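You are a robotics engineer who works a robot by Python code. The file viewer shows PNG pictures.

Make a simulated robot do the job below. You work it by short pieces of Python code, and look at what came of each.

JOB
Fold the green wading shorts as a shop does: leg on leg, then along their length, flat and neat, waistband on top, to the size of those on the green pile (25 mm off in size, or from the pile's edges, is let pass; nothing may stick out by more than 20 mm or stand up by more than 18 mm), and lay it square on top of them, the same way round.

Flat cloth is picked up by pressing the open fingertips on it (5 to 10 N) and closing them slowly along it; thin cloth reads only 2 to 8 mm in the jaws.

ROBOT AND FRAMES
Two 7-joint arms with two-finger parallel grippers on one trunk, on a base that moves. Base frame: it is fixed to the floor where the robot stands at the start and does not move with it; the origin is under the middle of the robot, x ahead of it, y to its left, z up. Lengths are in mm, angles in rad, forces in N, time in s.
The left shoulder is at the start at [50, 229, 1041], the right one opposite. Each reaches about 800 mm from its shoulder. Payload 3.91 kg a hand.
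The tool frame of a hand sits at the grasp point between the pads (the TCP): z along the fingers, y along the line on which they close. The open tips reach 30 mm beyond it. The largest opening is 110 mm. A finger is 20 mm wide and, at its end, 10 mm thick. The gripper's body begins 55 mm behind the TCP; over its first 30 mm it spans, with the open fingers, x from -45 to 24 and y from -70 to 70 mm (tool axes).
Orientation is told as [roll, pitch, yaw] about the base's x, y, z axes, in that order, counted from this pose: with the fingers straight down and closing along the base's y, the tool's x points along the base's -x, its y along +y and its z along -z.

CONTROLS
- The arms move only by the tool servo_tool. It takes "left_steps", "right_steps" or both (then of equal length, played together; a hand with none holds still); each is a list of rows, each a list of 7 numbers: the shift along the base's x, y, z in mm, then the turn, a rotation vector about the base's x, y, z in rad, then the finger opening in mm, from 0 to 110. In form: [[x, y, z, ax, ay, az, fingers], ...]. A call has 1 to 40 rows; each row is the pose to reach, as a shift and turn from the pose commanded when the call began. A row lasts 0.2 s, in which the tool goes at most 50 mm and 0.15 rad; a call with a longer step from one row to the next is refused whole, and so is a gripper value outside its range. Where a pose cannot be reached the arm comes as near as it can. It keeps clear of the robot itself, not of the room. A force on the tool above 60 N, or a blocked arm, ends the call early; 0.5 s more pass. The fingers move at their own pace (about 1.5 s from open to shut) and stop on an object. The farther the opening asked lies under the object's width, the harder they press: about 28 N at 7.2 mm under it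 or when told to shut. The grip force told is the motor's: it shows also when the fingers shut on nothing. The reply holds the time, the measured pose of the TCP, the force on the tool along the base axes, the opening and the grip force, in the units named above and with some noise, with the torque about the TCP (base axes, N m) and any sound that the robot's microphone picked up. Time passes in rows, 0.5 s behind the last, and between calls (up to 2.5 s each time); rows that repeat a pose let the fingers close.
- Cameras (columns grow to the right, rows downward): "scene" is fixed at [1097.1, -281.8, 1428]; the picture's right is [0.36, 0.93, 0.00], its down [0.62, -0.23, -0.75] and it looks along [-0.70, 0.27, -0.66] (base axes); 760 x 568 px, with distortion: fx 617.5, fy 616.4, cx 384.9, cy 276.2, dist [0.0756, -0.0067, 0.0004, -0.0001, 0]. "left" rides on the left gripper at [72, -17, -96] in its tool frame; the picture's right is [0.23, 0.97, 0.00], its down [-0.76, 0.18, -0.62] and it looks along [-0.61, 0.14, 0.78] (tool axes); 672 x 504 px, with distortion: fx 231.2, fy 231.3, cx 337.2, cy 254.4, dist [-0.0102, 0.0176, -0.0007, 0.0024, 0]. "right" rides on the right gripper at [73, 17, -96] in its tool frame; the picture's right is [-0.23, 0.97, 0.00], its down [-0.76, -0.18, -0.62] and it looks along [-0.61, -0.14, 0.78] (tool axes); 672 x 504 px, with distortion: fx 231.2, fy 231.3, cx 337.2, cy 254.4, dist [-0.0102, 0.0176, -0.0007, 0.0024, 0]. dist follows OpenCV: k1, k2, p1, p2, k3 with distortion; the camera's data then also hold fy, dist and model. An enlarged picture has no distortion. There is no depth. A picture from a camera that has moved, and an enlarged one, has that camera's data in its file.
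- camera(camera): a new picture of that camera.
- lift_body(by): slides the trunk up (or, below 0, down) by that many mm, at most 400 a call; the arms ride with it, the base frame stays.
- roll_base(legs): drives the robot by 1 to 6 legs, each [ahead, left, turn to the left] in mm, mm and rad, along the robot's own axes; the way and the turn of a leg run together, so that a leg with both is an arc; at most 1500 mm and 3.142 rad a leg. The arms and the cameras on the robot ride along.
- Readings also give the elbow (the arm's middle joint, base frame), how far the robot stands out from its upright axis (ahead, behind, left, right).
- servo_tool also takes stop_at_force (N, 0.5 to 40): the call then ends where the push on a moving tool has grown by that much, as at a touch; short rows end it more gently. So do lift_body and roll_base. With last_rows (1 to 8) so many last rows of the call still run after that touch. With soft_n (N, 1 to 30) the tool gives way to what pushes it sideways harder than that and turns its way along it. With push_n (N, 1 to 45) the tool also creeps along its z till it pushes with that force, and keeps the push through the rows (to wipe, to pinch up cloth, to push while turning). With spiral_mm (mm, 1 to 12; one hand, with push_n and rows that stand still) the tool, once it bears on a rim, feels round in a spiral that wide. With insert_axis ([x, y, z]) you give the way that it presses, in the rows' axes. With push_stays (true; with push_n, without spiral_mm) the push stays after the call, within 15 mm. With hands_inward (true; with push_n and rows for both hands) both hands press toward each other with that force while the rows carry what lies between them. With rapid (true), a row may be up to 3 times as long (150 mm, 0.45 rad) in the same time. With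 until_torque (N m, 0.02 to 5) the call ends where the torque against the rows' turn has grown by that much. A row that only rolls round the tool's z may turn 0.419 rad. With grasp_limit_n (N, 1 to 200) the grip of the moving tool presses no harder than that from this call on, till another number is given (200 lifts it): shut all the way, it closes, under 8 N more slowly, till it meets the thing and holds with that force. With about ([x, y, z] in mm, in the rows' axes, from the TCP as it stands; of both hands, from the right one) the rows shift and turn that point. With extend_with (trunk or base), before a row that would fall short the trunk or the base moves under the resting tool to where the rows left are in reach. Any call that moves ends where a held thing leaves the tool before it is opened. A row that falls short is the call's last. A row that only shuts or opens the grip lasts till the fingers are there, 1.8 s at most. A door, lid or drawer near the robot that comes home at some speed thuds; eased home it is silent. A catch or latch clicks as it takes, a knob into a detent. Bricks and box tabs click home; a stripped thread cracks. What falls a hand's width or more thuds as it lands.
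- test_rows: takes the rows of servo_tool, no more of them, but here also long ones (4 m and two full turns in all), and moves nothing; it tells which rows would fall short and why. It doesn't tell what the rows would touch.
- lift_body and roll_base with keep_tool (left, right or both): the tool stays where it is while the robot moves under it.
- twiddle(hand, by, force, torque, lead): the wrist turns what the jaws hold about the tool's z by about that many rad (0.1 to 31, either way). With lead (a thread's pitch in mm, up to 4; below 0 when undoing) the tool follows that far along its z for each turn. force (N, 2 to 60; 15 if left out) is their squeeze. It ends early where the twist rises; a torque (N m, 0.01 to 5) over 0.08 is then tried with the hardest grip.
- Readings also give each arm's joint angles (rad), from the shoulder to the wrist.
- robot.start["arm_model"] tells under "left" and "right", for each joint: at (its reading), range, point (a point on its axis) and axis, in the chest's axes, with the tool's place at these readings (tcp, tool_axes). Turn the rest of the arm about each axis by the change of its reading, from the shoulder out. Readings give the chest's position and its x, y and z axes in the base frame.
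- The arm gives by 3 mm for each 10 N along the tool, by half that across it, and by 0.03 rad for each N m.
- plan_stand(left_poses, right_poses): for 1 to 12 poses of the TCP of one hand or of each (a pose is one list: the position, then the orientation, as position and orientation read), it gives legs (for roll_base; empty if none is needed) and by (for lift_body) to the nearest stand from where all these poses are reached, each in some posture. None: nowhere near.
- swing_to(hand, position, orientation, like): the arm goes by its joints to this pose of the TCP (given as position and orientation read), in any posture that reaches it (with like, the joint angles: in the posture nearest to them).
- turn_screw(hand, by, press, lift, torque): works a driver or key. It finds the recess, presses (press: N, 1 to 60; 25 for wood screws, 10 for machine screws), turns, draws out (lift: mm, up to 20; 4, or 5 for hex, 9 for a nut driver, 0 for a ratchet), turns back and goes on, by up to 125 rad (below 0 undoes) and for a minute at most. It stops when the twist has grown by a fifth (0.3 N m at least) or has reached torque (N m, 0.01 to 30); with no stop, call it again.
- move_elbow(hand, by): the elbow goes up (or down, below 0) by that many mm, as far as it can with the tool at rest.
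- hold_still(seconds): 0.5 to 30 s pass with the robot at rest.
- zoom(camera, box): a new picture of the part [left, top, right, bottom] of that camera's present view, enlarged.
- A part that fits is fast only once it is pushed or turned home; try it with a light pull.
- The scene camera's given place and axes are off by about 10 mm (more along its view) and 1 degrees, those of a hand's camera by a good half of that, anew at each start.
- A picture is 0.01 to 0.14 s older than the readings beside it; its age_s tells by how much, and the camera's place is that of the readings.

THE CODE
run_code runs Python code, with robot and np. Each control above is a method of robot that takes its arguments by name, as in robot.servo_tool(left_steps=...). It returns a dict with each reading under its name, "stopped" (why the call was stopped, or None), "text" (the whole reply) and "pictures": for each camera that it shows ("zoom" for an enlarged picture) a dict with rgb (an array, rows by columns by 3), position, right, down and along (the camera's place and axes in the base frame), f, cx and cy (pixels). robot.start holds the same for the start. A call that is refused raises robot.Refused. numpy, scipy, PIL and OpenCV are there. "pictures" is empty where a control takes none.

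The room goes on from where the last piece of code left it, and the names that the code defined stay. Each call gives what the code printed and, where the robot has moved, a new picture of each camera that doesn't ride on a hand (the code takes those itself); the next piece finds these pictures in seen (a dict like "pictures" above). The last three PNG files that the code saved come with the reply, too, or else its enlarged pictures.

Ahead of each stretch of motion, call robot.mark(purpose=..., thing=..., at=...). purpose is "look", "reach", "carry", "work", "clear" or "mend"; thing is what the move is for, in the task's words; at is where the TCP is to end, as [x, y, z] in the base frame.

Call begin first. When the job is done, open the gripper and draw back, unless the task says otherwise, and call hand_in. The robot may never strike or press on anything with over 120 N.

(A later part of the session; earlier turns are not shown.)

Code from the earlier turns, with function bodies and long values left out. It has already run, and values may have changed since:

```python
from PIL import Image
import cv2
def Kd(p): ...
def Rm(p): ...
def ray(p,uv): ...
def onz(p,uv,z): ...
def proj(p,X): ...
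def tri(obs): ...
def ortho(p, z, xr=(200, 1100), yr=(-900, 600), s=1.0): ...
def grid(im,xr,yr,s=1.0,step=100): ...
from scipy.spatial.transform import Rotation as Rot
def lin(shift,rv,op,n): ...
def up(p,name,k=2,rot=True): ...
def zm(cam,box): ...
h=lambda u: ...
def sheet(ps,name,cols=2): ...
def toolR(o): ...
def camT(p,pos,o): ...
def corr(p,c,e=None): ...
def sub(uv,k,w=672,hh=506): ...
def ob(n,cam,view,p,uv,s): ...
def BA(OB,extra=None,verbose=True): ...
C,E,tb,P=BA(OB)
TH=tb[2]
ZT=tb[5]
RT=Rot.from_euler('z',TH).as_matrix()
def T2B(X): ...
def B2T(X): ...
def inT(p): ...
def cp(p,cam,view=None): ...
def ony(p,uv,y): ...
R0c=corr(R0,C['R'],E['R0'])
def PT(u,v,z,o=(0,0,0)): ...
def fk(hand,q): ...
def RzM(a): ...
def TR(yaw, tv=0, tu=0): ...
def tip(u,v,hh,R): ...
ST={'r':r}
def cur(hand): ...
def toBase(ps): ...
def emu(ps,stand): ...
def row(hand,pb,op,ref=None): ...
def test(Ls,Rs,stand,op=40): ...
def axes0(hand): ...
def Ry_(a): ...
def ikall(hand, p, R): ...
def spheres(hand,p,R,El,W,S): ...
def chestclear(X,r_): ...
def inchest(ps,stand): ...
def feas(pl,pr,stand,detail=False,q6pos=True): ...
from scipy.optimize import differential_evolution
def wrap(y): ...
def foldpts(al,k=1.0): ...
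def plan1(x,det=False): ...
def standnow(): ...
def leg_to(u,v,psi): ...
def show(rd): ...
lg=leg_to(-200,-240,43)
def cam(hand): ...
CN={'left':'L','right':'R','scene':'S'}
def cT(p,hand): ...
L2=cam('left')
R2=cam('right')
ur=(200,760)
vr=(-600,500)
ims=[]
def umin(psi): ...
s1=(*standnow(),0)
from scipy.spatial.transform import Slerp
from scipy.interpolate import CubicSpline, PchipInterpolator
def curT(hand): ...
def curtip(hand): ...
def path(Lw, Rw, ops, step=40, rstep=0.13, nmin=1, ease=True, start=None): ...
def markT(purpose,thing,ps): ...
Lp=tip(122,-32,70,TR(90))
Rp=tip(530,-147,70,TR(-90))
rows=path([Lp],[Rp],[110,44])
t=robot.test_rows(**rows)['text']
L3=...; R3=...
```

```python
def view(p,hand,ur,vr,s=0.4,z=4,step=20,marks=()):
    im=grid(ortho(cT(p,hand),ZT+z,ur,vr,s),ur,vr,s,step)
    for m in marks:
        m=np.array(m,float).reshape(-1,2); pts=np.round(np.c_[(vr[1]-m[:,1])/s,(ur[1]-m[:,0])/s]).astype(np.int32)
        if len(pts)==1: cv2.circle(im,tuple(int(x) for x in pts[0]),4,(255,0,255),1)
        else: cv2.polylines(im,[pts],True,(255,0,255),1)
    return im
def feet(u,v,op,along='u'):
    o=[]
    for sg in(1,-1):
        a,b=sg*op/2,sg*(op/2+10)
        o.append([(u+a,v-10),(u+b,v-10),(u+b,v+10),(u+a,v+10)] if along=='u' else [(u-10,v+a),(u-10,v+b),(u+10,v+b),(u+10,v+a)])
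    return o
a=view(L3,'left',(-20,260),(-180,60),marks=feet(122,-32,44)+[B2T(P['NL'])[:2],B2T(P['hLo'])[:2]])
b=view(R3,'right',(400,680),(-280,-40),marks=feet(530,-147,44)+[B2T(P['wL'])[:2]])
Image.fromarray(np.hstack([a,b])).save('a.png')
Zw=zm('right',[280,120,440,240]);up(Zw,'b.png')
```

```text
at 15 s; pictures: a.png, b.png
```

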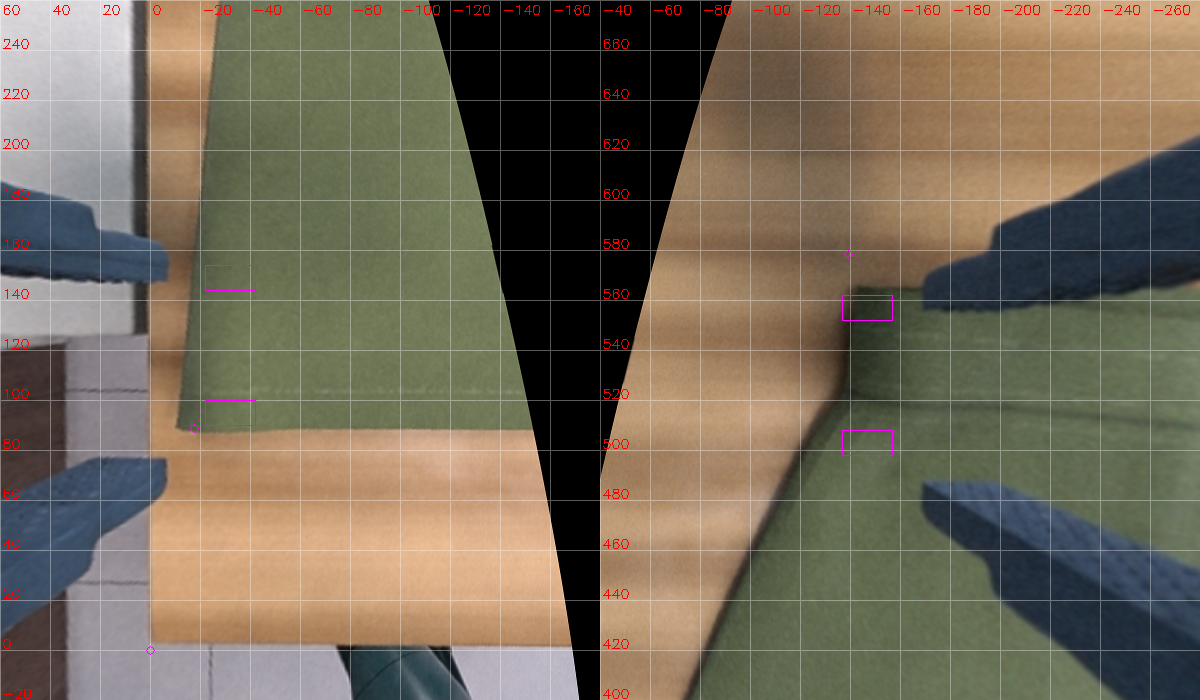

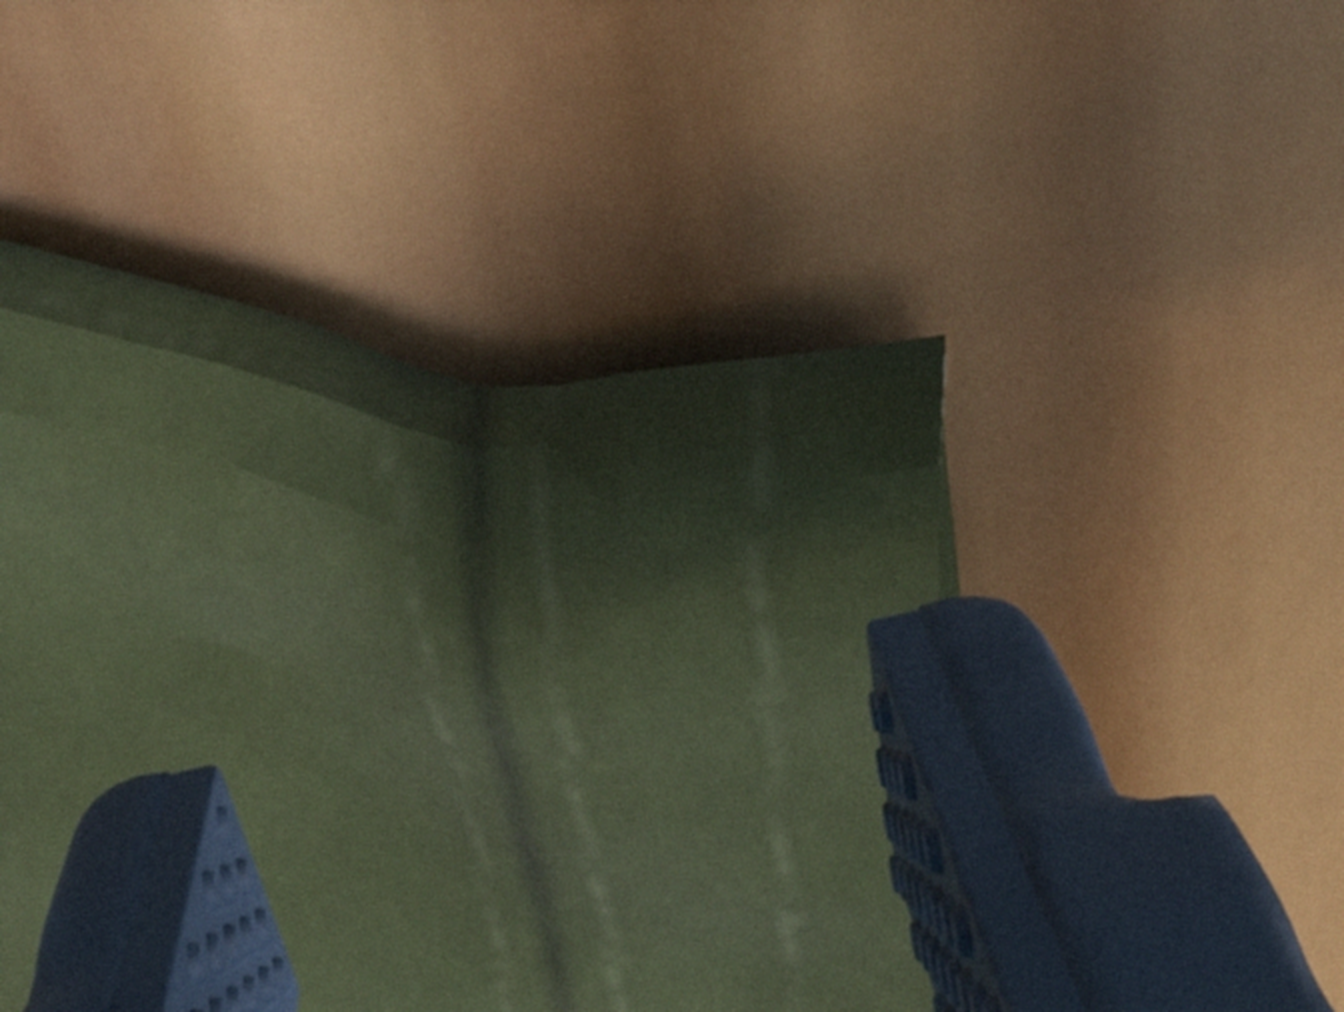

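```python
Lg=tip(126,-28,11,TR(90));Rg=tip(524,-148,11,TR(-90))
markT('reach','green wading shorts: left hem corner and left waist corner',tip(126,-28,2,TR(90)))
show(robot.servo_tool(**path([Lg],[Rg],49,step=25)))
show(robot.servo_tool(left_steps=[[0,0,0,0,0,0,49]]*7,right_steps=[[0,0,0,0,0,0,49]]*7,push_n=7))
ZL=zm('left',[250,140,430,275]);ZR=zm('right',[260,130,440,265]);sheet([ZL,ZR],'a.png')
```

```text
t 16.0 stopped None stand [-202.3 -227.4   42.9] chest z 1040.0
left tip [126.2 -27.7  11.8] z [-0.  0. -1.] y [-1.  0.  0.] op 48.7 gf 0.1 F [0.0, 0.0, 0.2] q [ 1.95 -0.05 -2.01  1.61 -1.17  1.13 -0.83]
right tip [ 524.  -147.8   12.9] z [ 0.    0.01 -1.  ] y [1. 0. 0.] op 49.2 gf 0.1 F [0.3, 1.0, 3.4] q [ 1.73  0.72 -2.04  0.79 -1.23  1.4  -0.81]
  > left joints allow a turn about the tool's z of: [2.094, -3.142]
  > right joints allow a turn about the tool's z of: [3.84, -2.094]
  > stands out: [680.0, 300.0, 300.0, 490.0]
  > stops so far: 1
t 17.5 stopped None stand [-202.3 -227.4   42.9] chest z 1040.0
left tip [125.7 -28.1   8.4] z [ 0.  0. -1.] y [-1.  0.  0.] op 48.7 gf 0.1 F [-0.4, 1.0, 7.0] q [ 1.94 -0.05 -2.01  1.61 -1.18  1.13 -0.83]
right tip [ 524.1 -147.7   12.6] z [ 0.01  0.01 -1.  ] y [1.   0.   0.01] op 49.0 gf 0.3 F [0.5, 0.0, 7.1] q [ 1.72  0.72 -2.03  0.79 -1.23  1.4  -0.82]
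  > left joints allow a turn about the tool's z of: [2.094, -3.142]
  > right joints allow a turn about the tool's z of: [3.84, -2.094]
  > stands out: [680.0, 300.0, 300.0, 490.0]
  > stops so far: 1
at 18 s; pictures: scene, a.png
```

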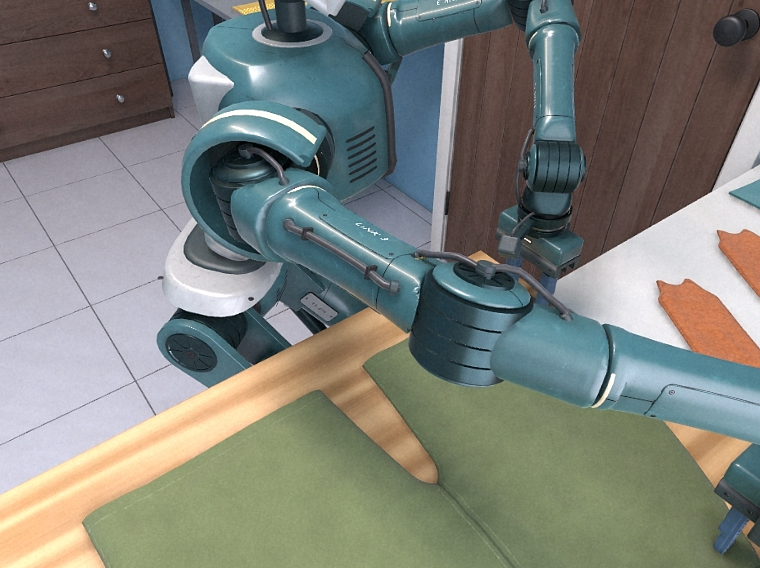

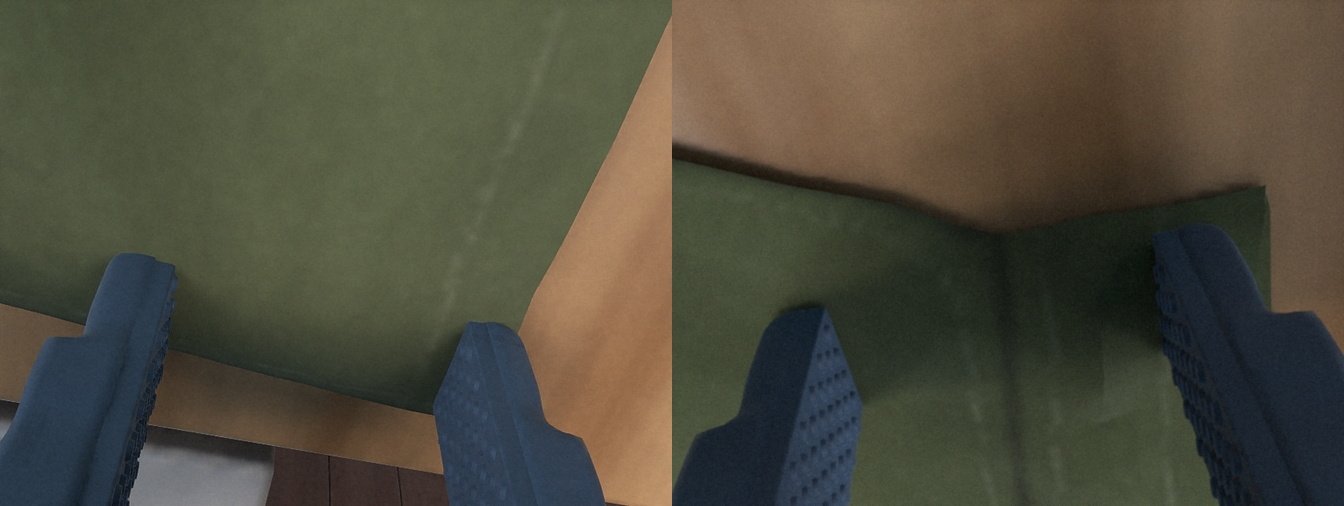

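```python
def vB(du,dv,dz=0): return [float(x) for x in RT@np.array([du,dv,dz],float)]
ops=list(np.linspace(49,0,11)[1:])+[0,0,0]
mv=[min(49-o,42)/2 for o in ops]
robot.mark(purpose='work',thing='green wading shorts: pinch the left hem corner and waist corner',at=[float(x) for x in T2B([147,-28,ZT+38])])
show(robot.servo_tool(left_steps=[vB(m,0)+[0,0,0,float(o)] for m,o in zip(mv,ops)],right_steps=[vB(-m,0)+[0,0,0,float(o)] for m,o in zip(mv,ops)],push_n=7))
ZL=zm('left',[250,140,430,275]);ZR=zm('right',[260,130,440,265]);L4=cam('left');R4=cam('right');sheet([ZL,ZR,L4,R4],'a.png')
```

```text
t 25.1 stopped None stand [-202.3 -227.4   42.9] chest z 1040.0
left tip [146.6 -28.2   8.3] z [ 0. -0. -1.] y [-1. -0.  0.] op 4.6 gf 5.1 F [-1.2, -1.1, 6.6] q [ 1.91 -0.09 -2.    1.51 -1.16  1.16 -0.88]
right tip [ 503.9 -147.5   13. ] z [ 0.01  0.01 -1.  ] y [1.   0.   0.01] op 5.5 gf 4.3 F [2.3, 1.1, 8.0] q [ 1.77  0.79 -2.04  0.96 -1.26  1.37 -0.71]
  > left joints allow a turn about the tool's z of: [2.094, -2.967]
  > right joints allow a turn about the tool's z of: [3.84, -2.269]
  > stands out: [660.0, 300.0, 300.0, 500.0]
  > stops so far: 1
at 25 s; pictures: scene, a.png
```

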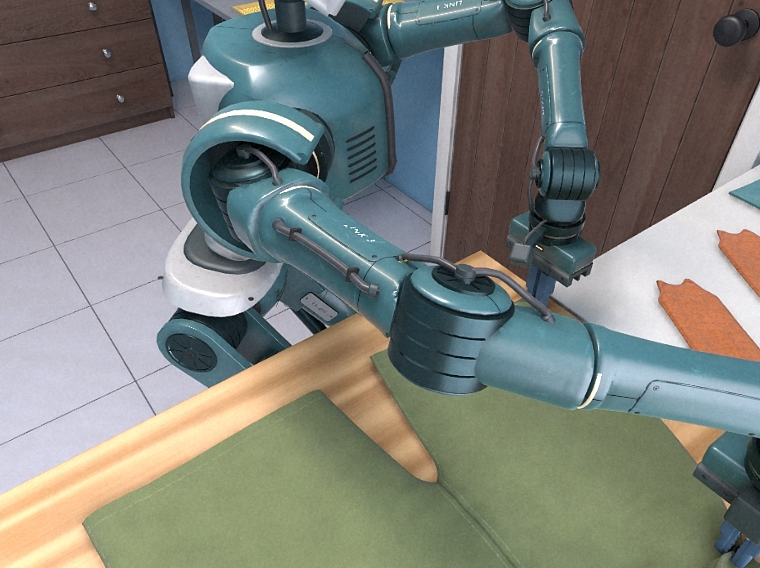

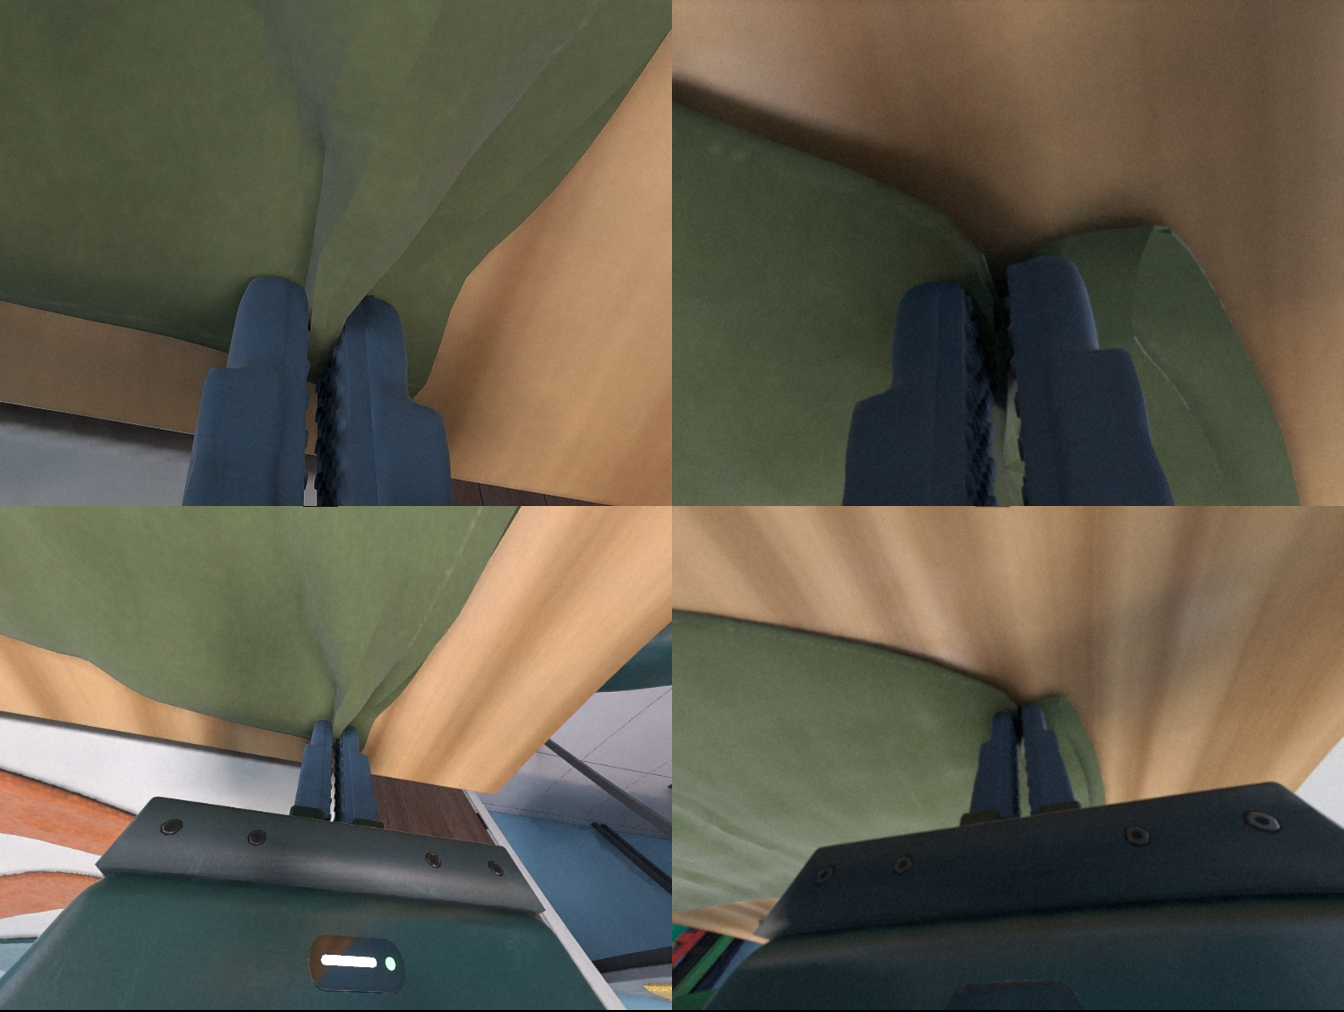

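```python
VC=-336
def arcL(al,tv=0,tu=0,u=149,k=1.0,p=1.4):
    a=np.radians(al); return tip(u,VC+308*np.cos(a),9+k*305*np.sin(a)**p,TR(90,tv,tu))
def arcR(al,tv=0,tu=0,u=503,k=1.0,p=1.4):
    a=np.radians(al); return tip(u,VC+188*np.cos(a),13+k*184*np.sin(a)**p,TR(-90,tv,tu))
u0,v0,p0=standnow()
for nt in[(0,0),(-10,10),(-15,20),(-20,20),(-20,30)]:
  for ft in[(30,20),(35,28)]:
    La=tip(155,-228,290,TR(90,*nt));Ra=tip(505,-232,162,TR(-90,*ft))
    Lb=tip(147,-438,290,TR(90,*nt));Rb=tip(497,-442,162,TR(-90,*ft))
    print(nt,ft,round(feas(La,Ra,(u0,v0,p0,0))),[round(feas(Lb,Rb,(umin(ps),vc,ps,0))) for ps,vc in((35,-640),(35,-680),(30,-640),(25,-600),(25,-640))])
for ps,vc in((35,-640),(35,-680),(35,-720),(30,-640),(30,-680),(25,-600),(25,-640)):
    print(ps,vc,[round(feas(tip(147,-644,12,TR(90,tl)),tip(503,-524,16,TR(-90,35,tu)),(umin(ps),vc,ps,0))) for tl in(0,10,20) for tu in(5,15)])
```

```text
(0, 0) (30, 20) -50 [49, 55, 62, 67, 50]
(0, 0) (35, 28) -50 [49, 55, 62, 67, 71]
(-10, 10) (30, 20) -14 [76, 57, 63, 69, 50]
(-10, 10) (35, 28) -14 [77, 84, 91, 94, 78]
(-15, 20) (30, 20) 7 [76, 57, 63, 69, 50]
(-15, 20) (35, 28) 7 [96, 84, 91, 96, 78]
(-20, 20) (30, 20) 14 [76, 57, 63, 69, 50]
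(-20, 20) (35, 28) 14 [100, 84, 91, 96, 78]
(-20, 30) (30, 20) 24 [76, 57, 63, 69, 50]
(-20, 30) (35, 28) 24 [104, 84, 91, 96, 78]
35 -640 [2, 2, -21, -21, -45, -45]
35 -680 [20, 20, 3, 3, -19, -19]
35 -720 [35, 35, 20, 20, 5, 5]
30 -640 [17, 17, -1, -1, -25, -25]
30 -680 [34, 34, 18, 18, 1, 1]
25 -600 [14, 14, -7, -7, -32, -32]
25 -640 [31, 31, 15, 15, -5, -5]
at 25 s; pictures: none, as the robot has not moved
```

```python
Lw=[tip(148,-36,40,TR(90,-1,1)),arcL(32,-6,6,150),arcL(50,-13,14,152),tip(155,-228,288,TR(90,-21,24))]
Rw=[tip(504,-153,33,TR(-90,2,2)),arcR(28,12,9,504),arcR(43,24,18,505),tip(505,-232,161,TR(-90,35,28))]
rows=path(Lw,Rw,0,step=24,rstep=0.07)
ds=[np.linalg.norm((a[0]+30*a[1][:,2])-(b[0]+30*b[1][:,2])) for a,b in zip(path.poses['left'],path.poses['right'])]
print(len(ds),np.round(ds),np.linalg.norm(curtip('left')-curtip('right')))
t=robot.test_rows(**rows)['text'];print(t)
if t.startswith('every'):
    markT('work','green wading shorts: fold leg on leg',Lw[-1])
    show(robot.servo_tool(**rows))
    L4=cam('left');R4=cam('right');up(L4,'l.png');up(R4,'r.png')
```

```text
16 [376. 375. 373. 372. 372. 371. 371. 371. 371. 371. 371. 371. 371. 372. 372. 372.] 376.76216229758217
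every row is in reach
t 28.7 stopped None stand [-202.3 -227.4   42.9] chest z 1041.0
left tip [ 155.5 -228.5  285. ] z [ 0.38 -0.35 -0.86] y [-0.91  0.   -0.41] op 4.3 gf 4.1 F [0.3, -0.1, -0.9] q [ 2.29 -0.13 -1.47  1.51 -0.97  1.08 -0.68]
right tip [ 504.4 -232.7  156.6] z [ 0.38  0.57 -0.73] y [0.89 0.01 0.46] op 2.6 gf 28.5 F [0.6, -1.8, 0.5] q [ 2.07  1.54 -1.87  1.67 -1.45  1.02 -0.86]
  > left joints allow a turn about the tool's z of: [2.443, -2.443]
  > right joints allow a turn about the tool's z of: [3.84, -2.094]
  > stands out: [530.0, 300.0, 300.0, 590.0]
  > stops so far: 1
at 29 s; pictures: scene, l.png, r.png
```

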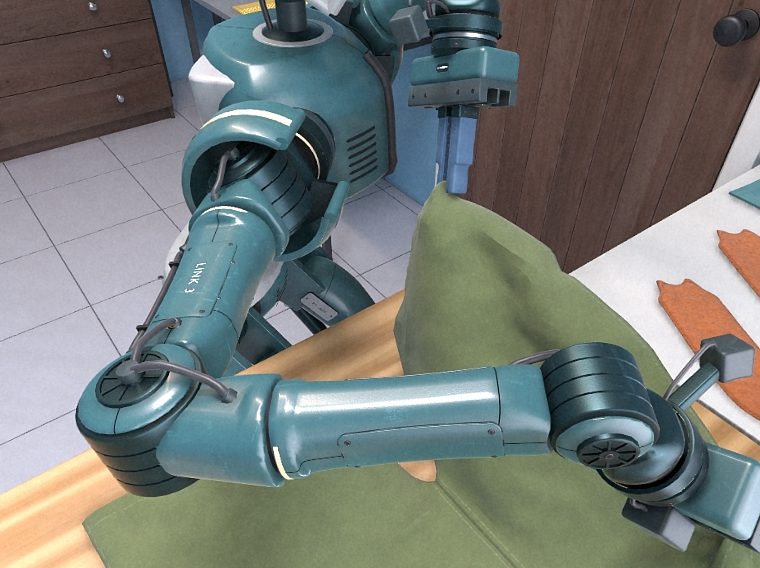

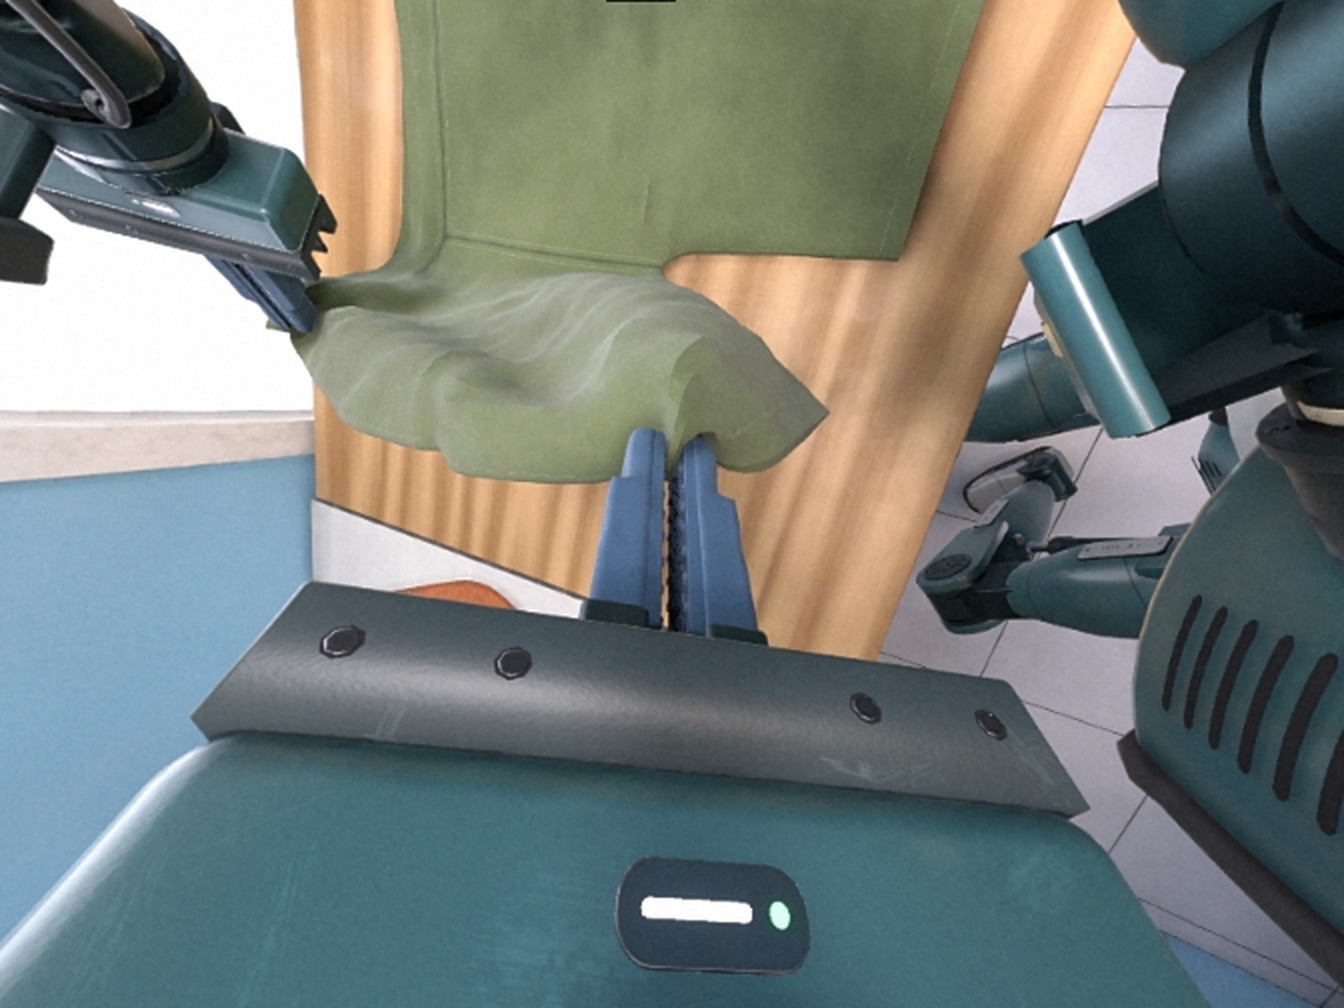

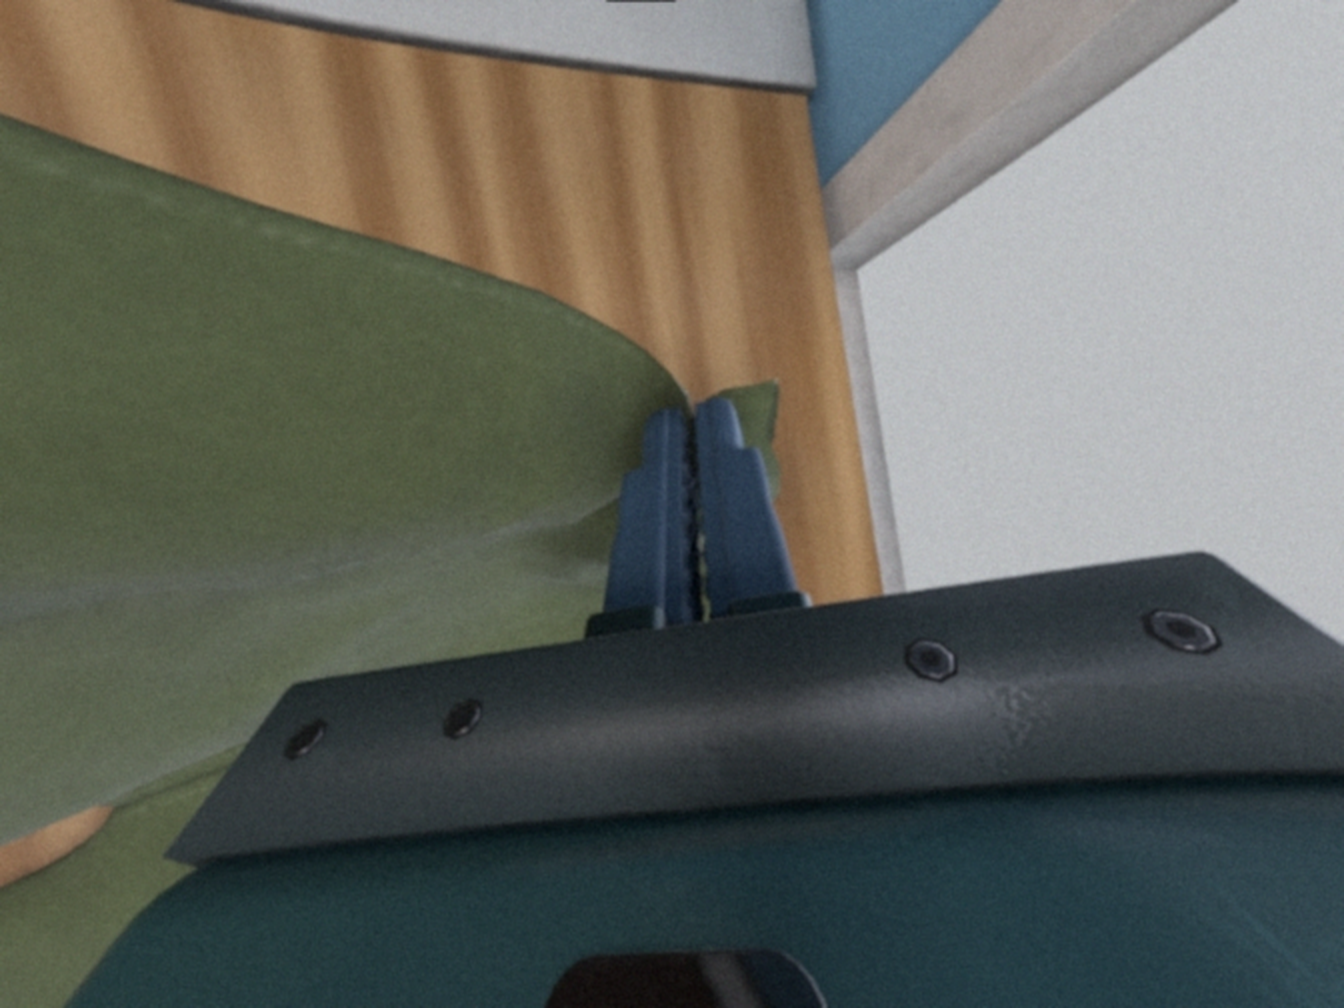

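```python
u0,v0,p0=standnow()
lg=leg_to(u0-9,v0-212,p0);print(lg)
p_,R_=curT('left')
markT('work','green wading shorts: fold leg on leg',(p_+[-9,-212,0],R_))
show(robot.roll_base(legs=[lg]))
L4=cam('left');R4=cam('right');up(L4,'l.png');up(R4,'r.png')
```

```text
[-150.98227481133503, -149.09511290714565, 0.0]
t 31.4 stopped None stand [-215.2 -438.    42.6] chest z 1040.9
left tip [ 148.  -436.2  284.7] z [ 0.38 -0.36 -0.86] y [-0.92  0.   -0.4 ] op 4.1 gf 4.3 F [0.1, 0.1, -0.8] q [ 2.29 -0.13 -1.47  1.51 -0.97  1.07 -0.68]
right tip [ 496.9 -441.4  156.2] z [ 0.38  0.57 -0.73] y [0.89 0.   0.46] op 2.6 gf 28.0 F [0.5, -1.8, 0.5] q [ 2.07  1.53 -1.87  1.67 -1.45  1.02 -0.86]
  > stands out: [530.0, 300.0, 300.0, 590.0]
  > stops so far: 1
at 32 s; pictures: scene, l.png, r.png
```

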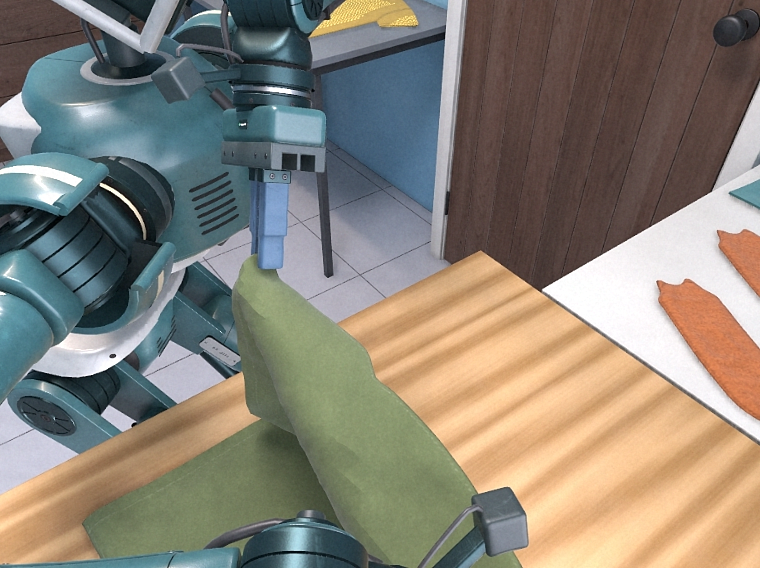

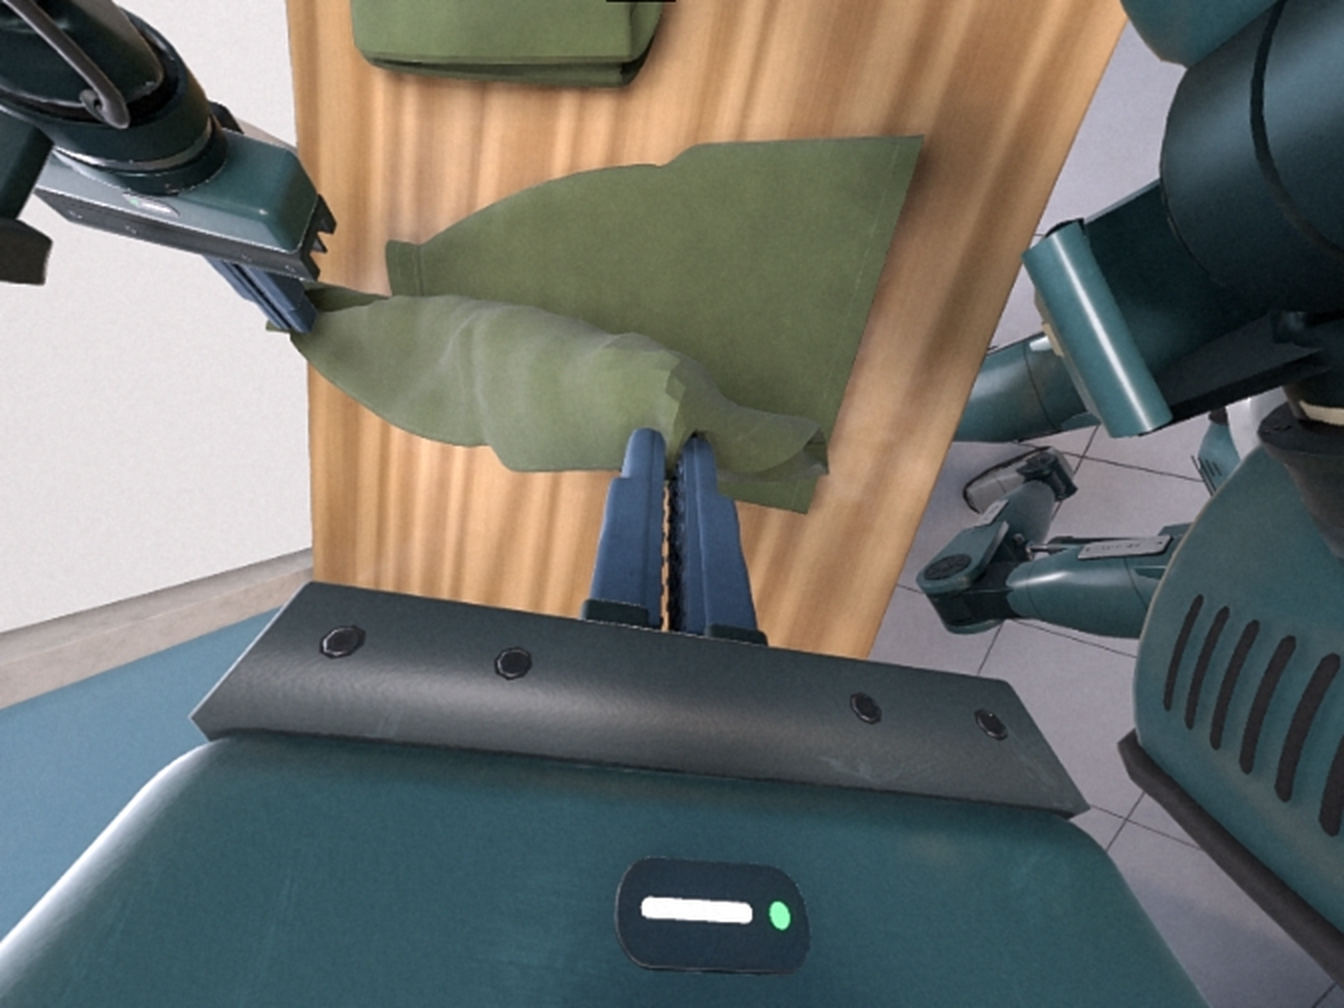

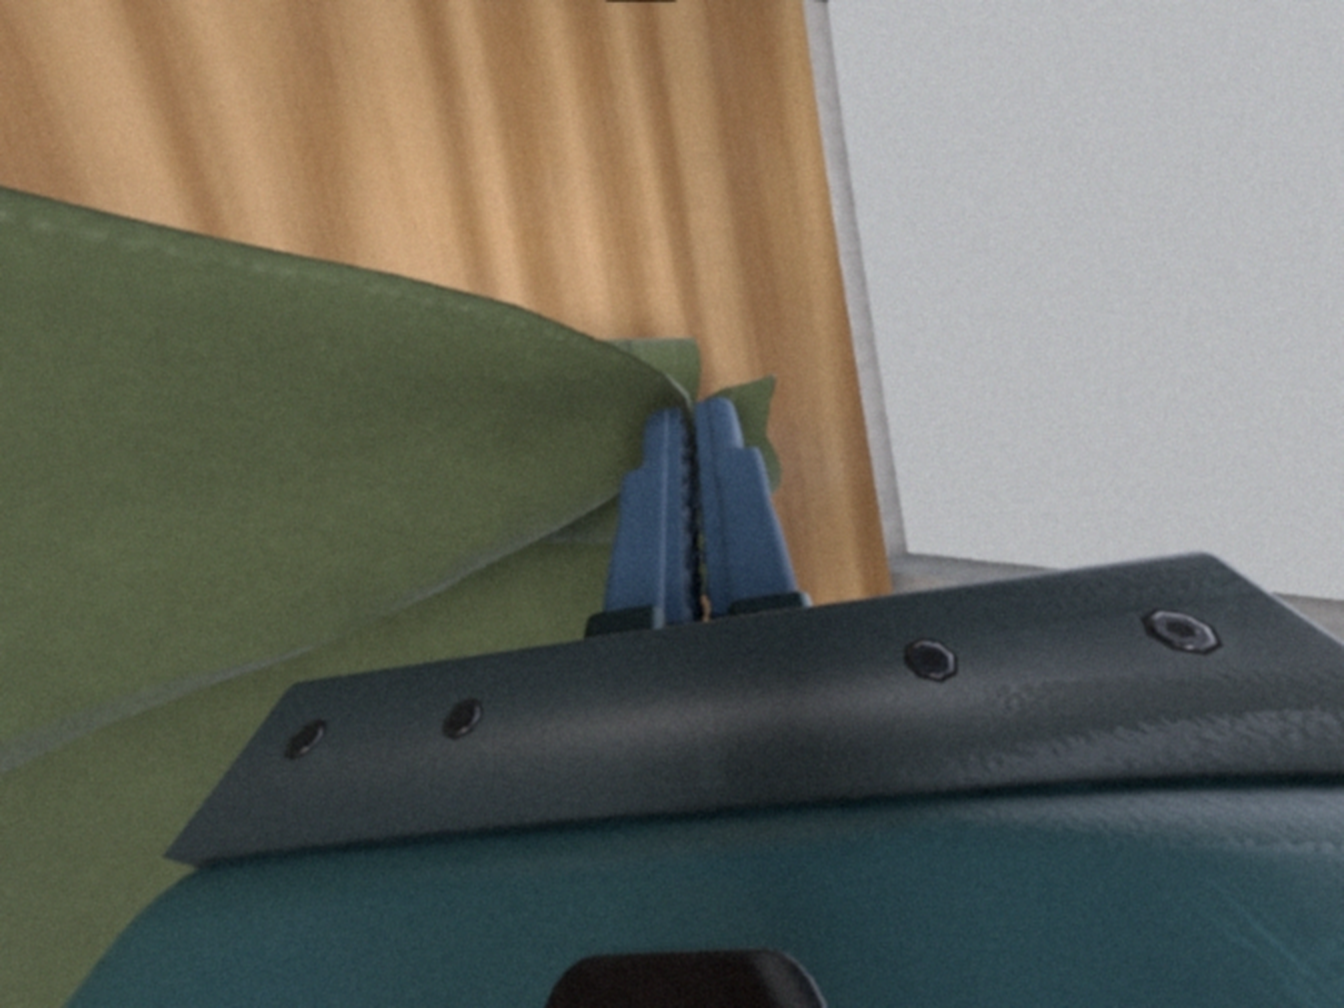

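```python
Lc=curT('left');Rc=curT('right')
def lowest(ps,hand):
    s=1 if hand=='left' else -1
    pts=np.array([[x,y,z] for x in(-45,24) for y in(-62,62) for z in(-55,-85)]+[[72+a,-17*s+b,-96+c] for a in(-21,21) for b in(-21,21) for c in(-15,15)],float)
    X=ps[0]+pts@ps[1].T; top=np.where((X[:,1]<-655)&(X[:,0]>285),30,8)
    return (X[:,2]-ZT-top).min()
def plan2(x,det=False):
    psi,vc,ntv,ntu,ftv,ftu=x;s2=(umin(psi),vc,psi,0)
    Le=tip(147,-646,24,TR(90,ntv,ntu));Re=tip(503,-526,28,TR(-90,ftv,ftu))
    cs=[(Lc,Rc,s2),(Le,Re,s2)]
    lo=min(lowest(Le,'left'),lowest(Re,'right'))
    if det:
        for c in cs: print(feas(*c,detail=True))
        print(lowest(Le,'left'),lowest(Re,'right'))
    return min(min(feas(*c) for c in cs),lo+8)
for target in(15,25):
    so=differential_evolution(lambda y:-min(0,plan2(y)-target)*5-y[2]-0.7*y[4]+0.1*abs(y[3])+0.1*abs(y[5]),[(0,45),(-860,-550),(0,50),(-15,30),(30,70),(0,30)],maxiter=40,popsize=8,seed=3,polish=False)
    print(so.x.round(0),so.fun);plan2(so.x,True)
```

```text
[  41. -823.   38.   28.   68.    2.] -82.91130052467925
(15, {'L': 92, 'R': 15, 'gap': 232, 'DL': 518, 'DR': 595, 'qL': array([ 2.3 ,  0.45, -2.05,  1.25, -0.54,  1.29, -1.72]), 'qR': array([ 1.6 ,  0.25, -1.28,  0.6 , -1.85,  1.02, -0.68])})
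(17, {'L': 17, 'R': 20, 'gap': 70, 'DL': 426, 'DR': 590, 'qL': array([ 1.64, -0.29, -1.84,  1.73, -2.12,  1.85, -0.09]), 'qR': array([ 1.23,  0.6 , -1.29,  0.66, -0.6 ,  0.8 , -1.47])})
32.375642202953486 7.56351201682503
[  38. -794.   30.   28.   63.    1.] -68.7552260563013
(25, {'L': 119, 'R': 25, 'gap': 232, 'DL': 491, 'DR': 585, 'qL': array([ 2.09,  0.58, -1.62,  1.41, -0.9 ,  1.39, -1.42]), 'qR': array([ 1.58,  0.29, -1.26,  0.72, -1.87,  1.04, -0.65])})
(24, {'L': 25, 'R': 24, 'gap': 79, 'DL': 409, 'DR': 586, 'qL': array([ 1.6 , -0.24, -1.77,  1.81, -2.13,  1.83, -0.07]), 'qR': array([ 1.25,  0.6 , -1.28,  0.71, -0.78,  0.84, -1.32])})
40.21734099943433 16.97498181257697
at 32 s; pictures: none, as the robot has not moved
```

```python
ur_=(-900,900);vr_=(-2200,0)
Image.fromarray(grid(ortho(inT(R0c),0,ur_,vr_,2.5),ur_,vr_,2.5,200)).save('a.png')
up(R3,'b.png',1)
```

```text
at 32 s; pictures: a.png, b.png
```

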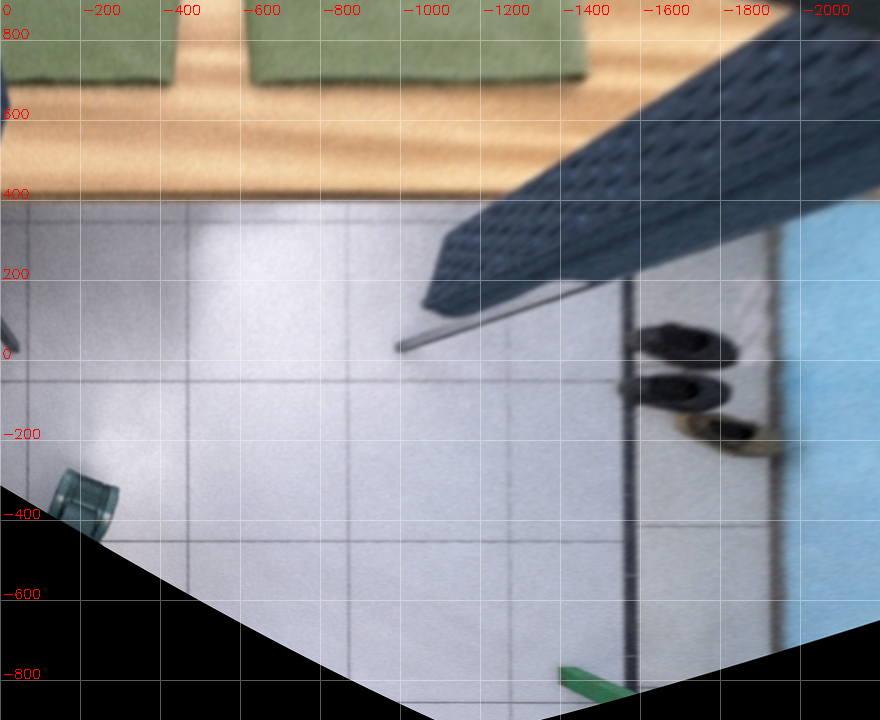

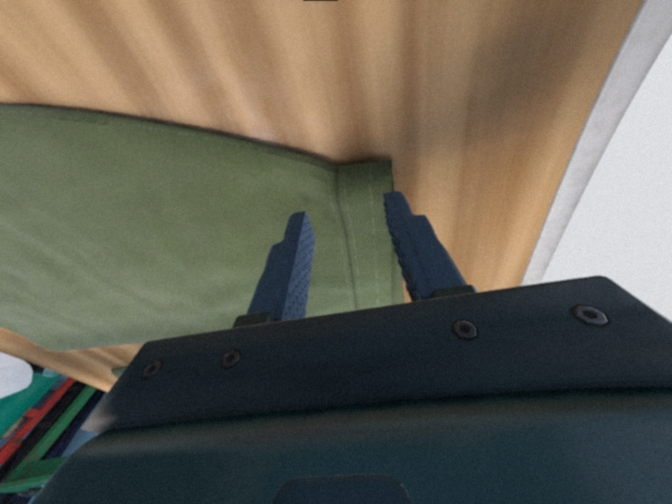

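```python
L5=L4
Image.fromarray(view(L5,'left',(50,650),(-760,-300),s=0.6,z=9,step=50)).save('a.png')
ZL5=zm('left',[160,0,480,240])
lg=leg_to(-207,-788,39);print(lg)
markT('work','green wading shorts: fold leg on leg',curT('left'))
show(robot.roll_base(legs=[lg],keep_tool='both'))
```

```text
[-222.6647423704672, -270.26757700299476, -0.06358123531358806]
t 40.6 stopped None stand [-208.2 -797.1   38.9] chest z 1040.6
left tip [ 145.7 -445.4  284.6] z [ 0.38 -0.36 -0.85] y [-0.91  0.01 -0.41] op 4.1 gf 3.9 F [0.1, 0.0, -0.8] q [ 2.02  0.56 -1.51  1.41 -0.97  1.43 -1.38]
right tip [ 493.7 -452.9  155.9] z [ 0.38  0.56 -0.73] y [ 0.89 -0.01  0.46] op 2.6 gf 27.8 F [0.6, -2.0, 0.8] q [ 1.78  0.38 -1.79  0.83 -1.45  0.86 -0.56]
  > stands out: [770.0, 300.0, 440.0, 390.0]
  > stops so far: 1
at 41 s; pictures: scene, a.png
```

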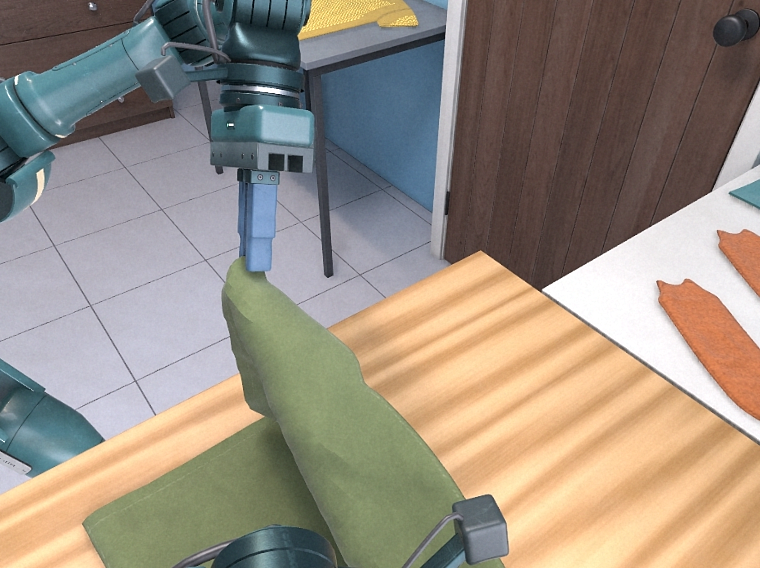

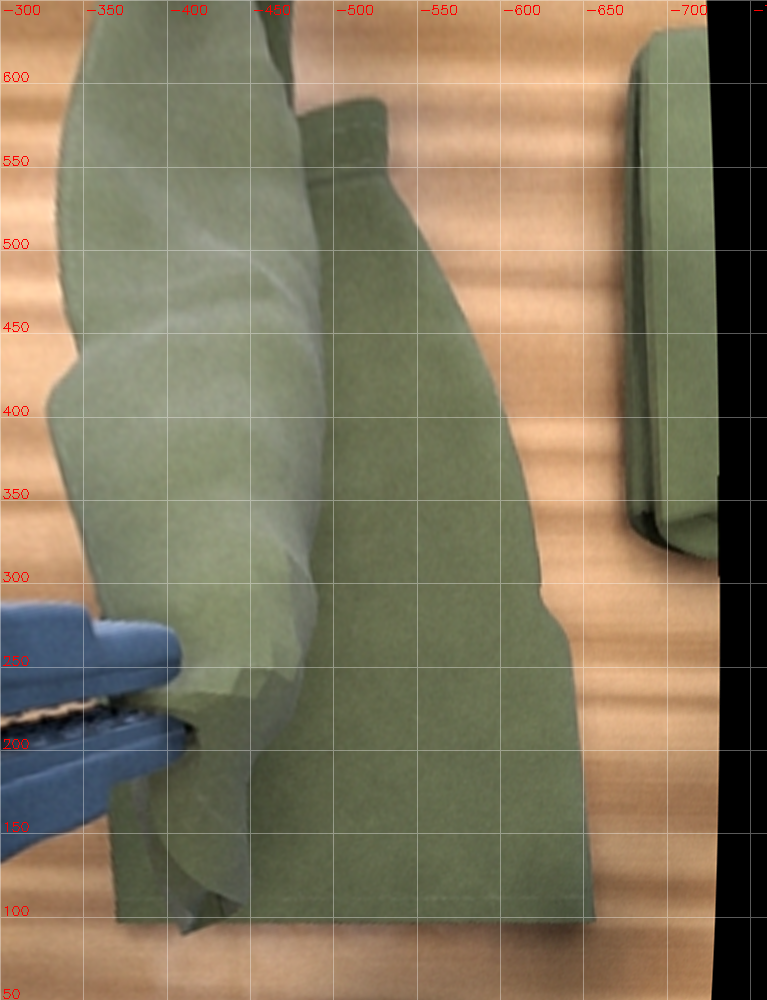

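```python
s2=(*standnow(),0)
for nt in[(30,25),(35,25),(40,25),(45,25),(40,15),(40,30)]:
    print(nt,[round(feas(tip(147,v,hh,TR(90,*nt)),tip(503,-490,hf,TR(-90,62,3)),s2)) for v,hh,hf in((-570,95,70),(-600,40,35),(-630,25,30))],lowest(tip(147,-600,25,TR(90,*nt)),'left'))
Lw=[tip(147,-500,228,TR(90,5,22)),tip(148,-545,160,TR(90,25,20)),tip(148,-572,95,TR(90,38,20))]
Rw=[tip(497,-462,132,TR(-90,46,20)),tip(500,-470,102,TR(-90,55,12)),tip(502,-476,72,TR(-90,62,4))]
rows=path(Lw,Rw,0,step=24,rstep=0.08)
ds=[np.linalg.norm((a[0]+30*a[1][:,2])-(b[0]+30*b[1][:,2])) for a,b in zip(path.poses['left'],path.poses['right'])]
print(len(ds),np.round(ds),np.linalg.norm(curtip('left')-curtip('right')))
print([round(feas(a,b,s2)) for a,b in zip(path.poses['left'],path.poses['right'])])
t=robot.test_rows(**rows)['text'];print(t)
if t.startswith('every'):
    markT('work','green wading shorts: fold leg on leg',Lw[-1])
    show(robot.servo_tool(**rows))
    L4=cam('left');R4=cam('right');up(L4,'l.png');up(R4,'r.png')
```

```text
(30, 25) [21, 16, 15] 46.63724754145551
(35, 25) [21, 16, 15] 41.425914297679014
(40, 25) [21, 16, 13] 35.82926952767173
(45, 25) [21, 14, 2] 26.84494183004142
(40, 15) [21, 16, 10] 40.35597898722642
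(40, 30) [21, 16, 15] 29.030096012925696
15 [370. 369. 368. 367. 366. 365. 365. 364. 364. 364. 364. 365. 366. 367. 368.] 371.1145723631551
[37, 38, 38, 39, 39, 38, 38, 36, 35, 33, 31, 27, 24, 20, 18]
every row is in reach
t 45.2 stopped None stand [-208.3 -797.2   38.9] chest z 1040.4
left tip [ 147.7 -571.9   95.4] z [ 0.27  0.62 -0.74] y [-0.94 -0.   -0.34] op 4.1 gf 3.9 F [0.0, 0.2, -0.1] q [ 2.18 -0.22 -1.98  1.76 -1.58  1.48 -0.24]
right tip [ 501.6 -476.1   72.3] z [ 0.03  0.88 -0.47] y [ 1.   -0.    0.07] op 2.6 gf 28.4 F [2.1, -1.5, 2.4] q [ 1.36  0.49 -1.28  0.63 -0.89  0.83 -1.22]
  > left joints allow a turn about the tool's z of: [2.618, -3.142]
  > right joints allow a turn about the tool's z of: [4.538, -1.745]
  > stands out: [760.0, 300.0, 300.0, 420.0]
  > stops so far: 1
at 45 s; pictures: scene, l.png, r.png
```

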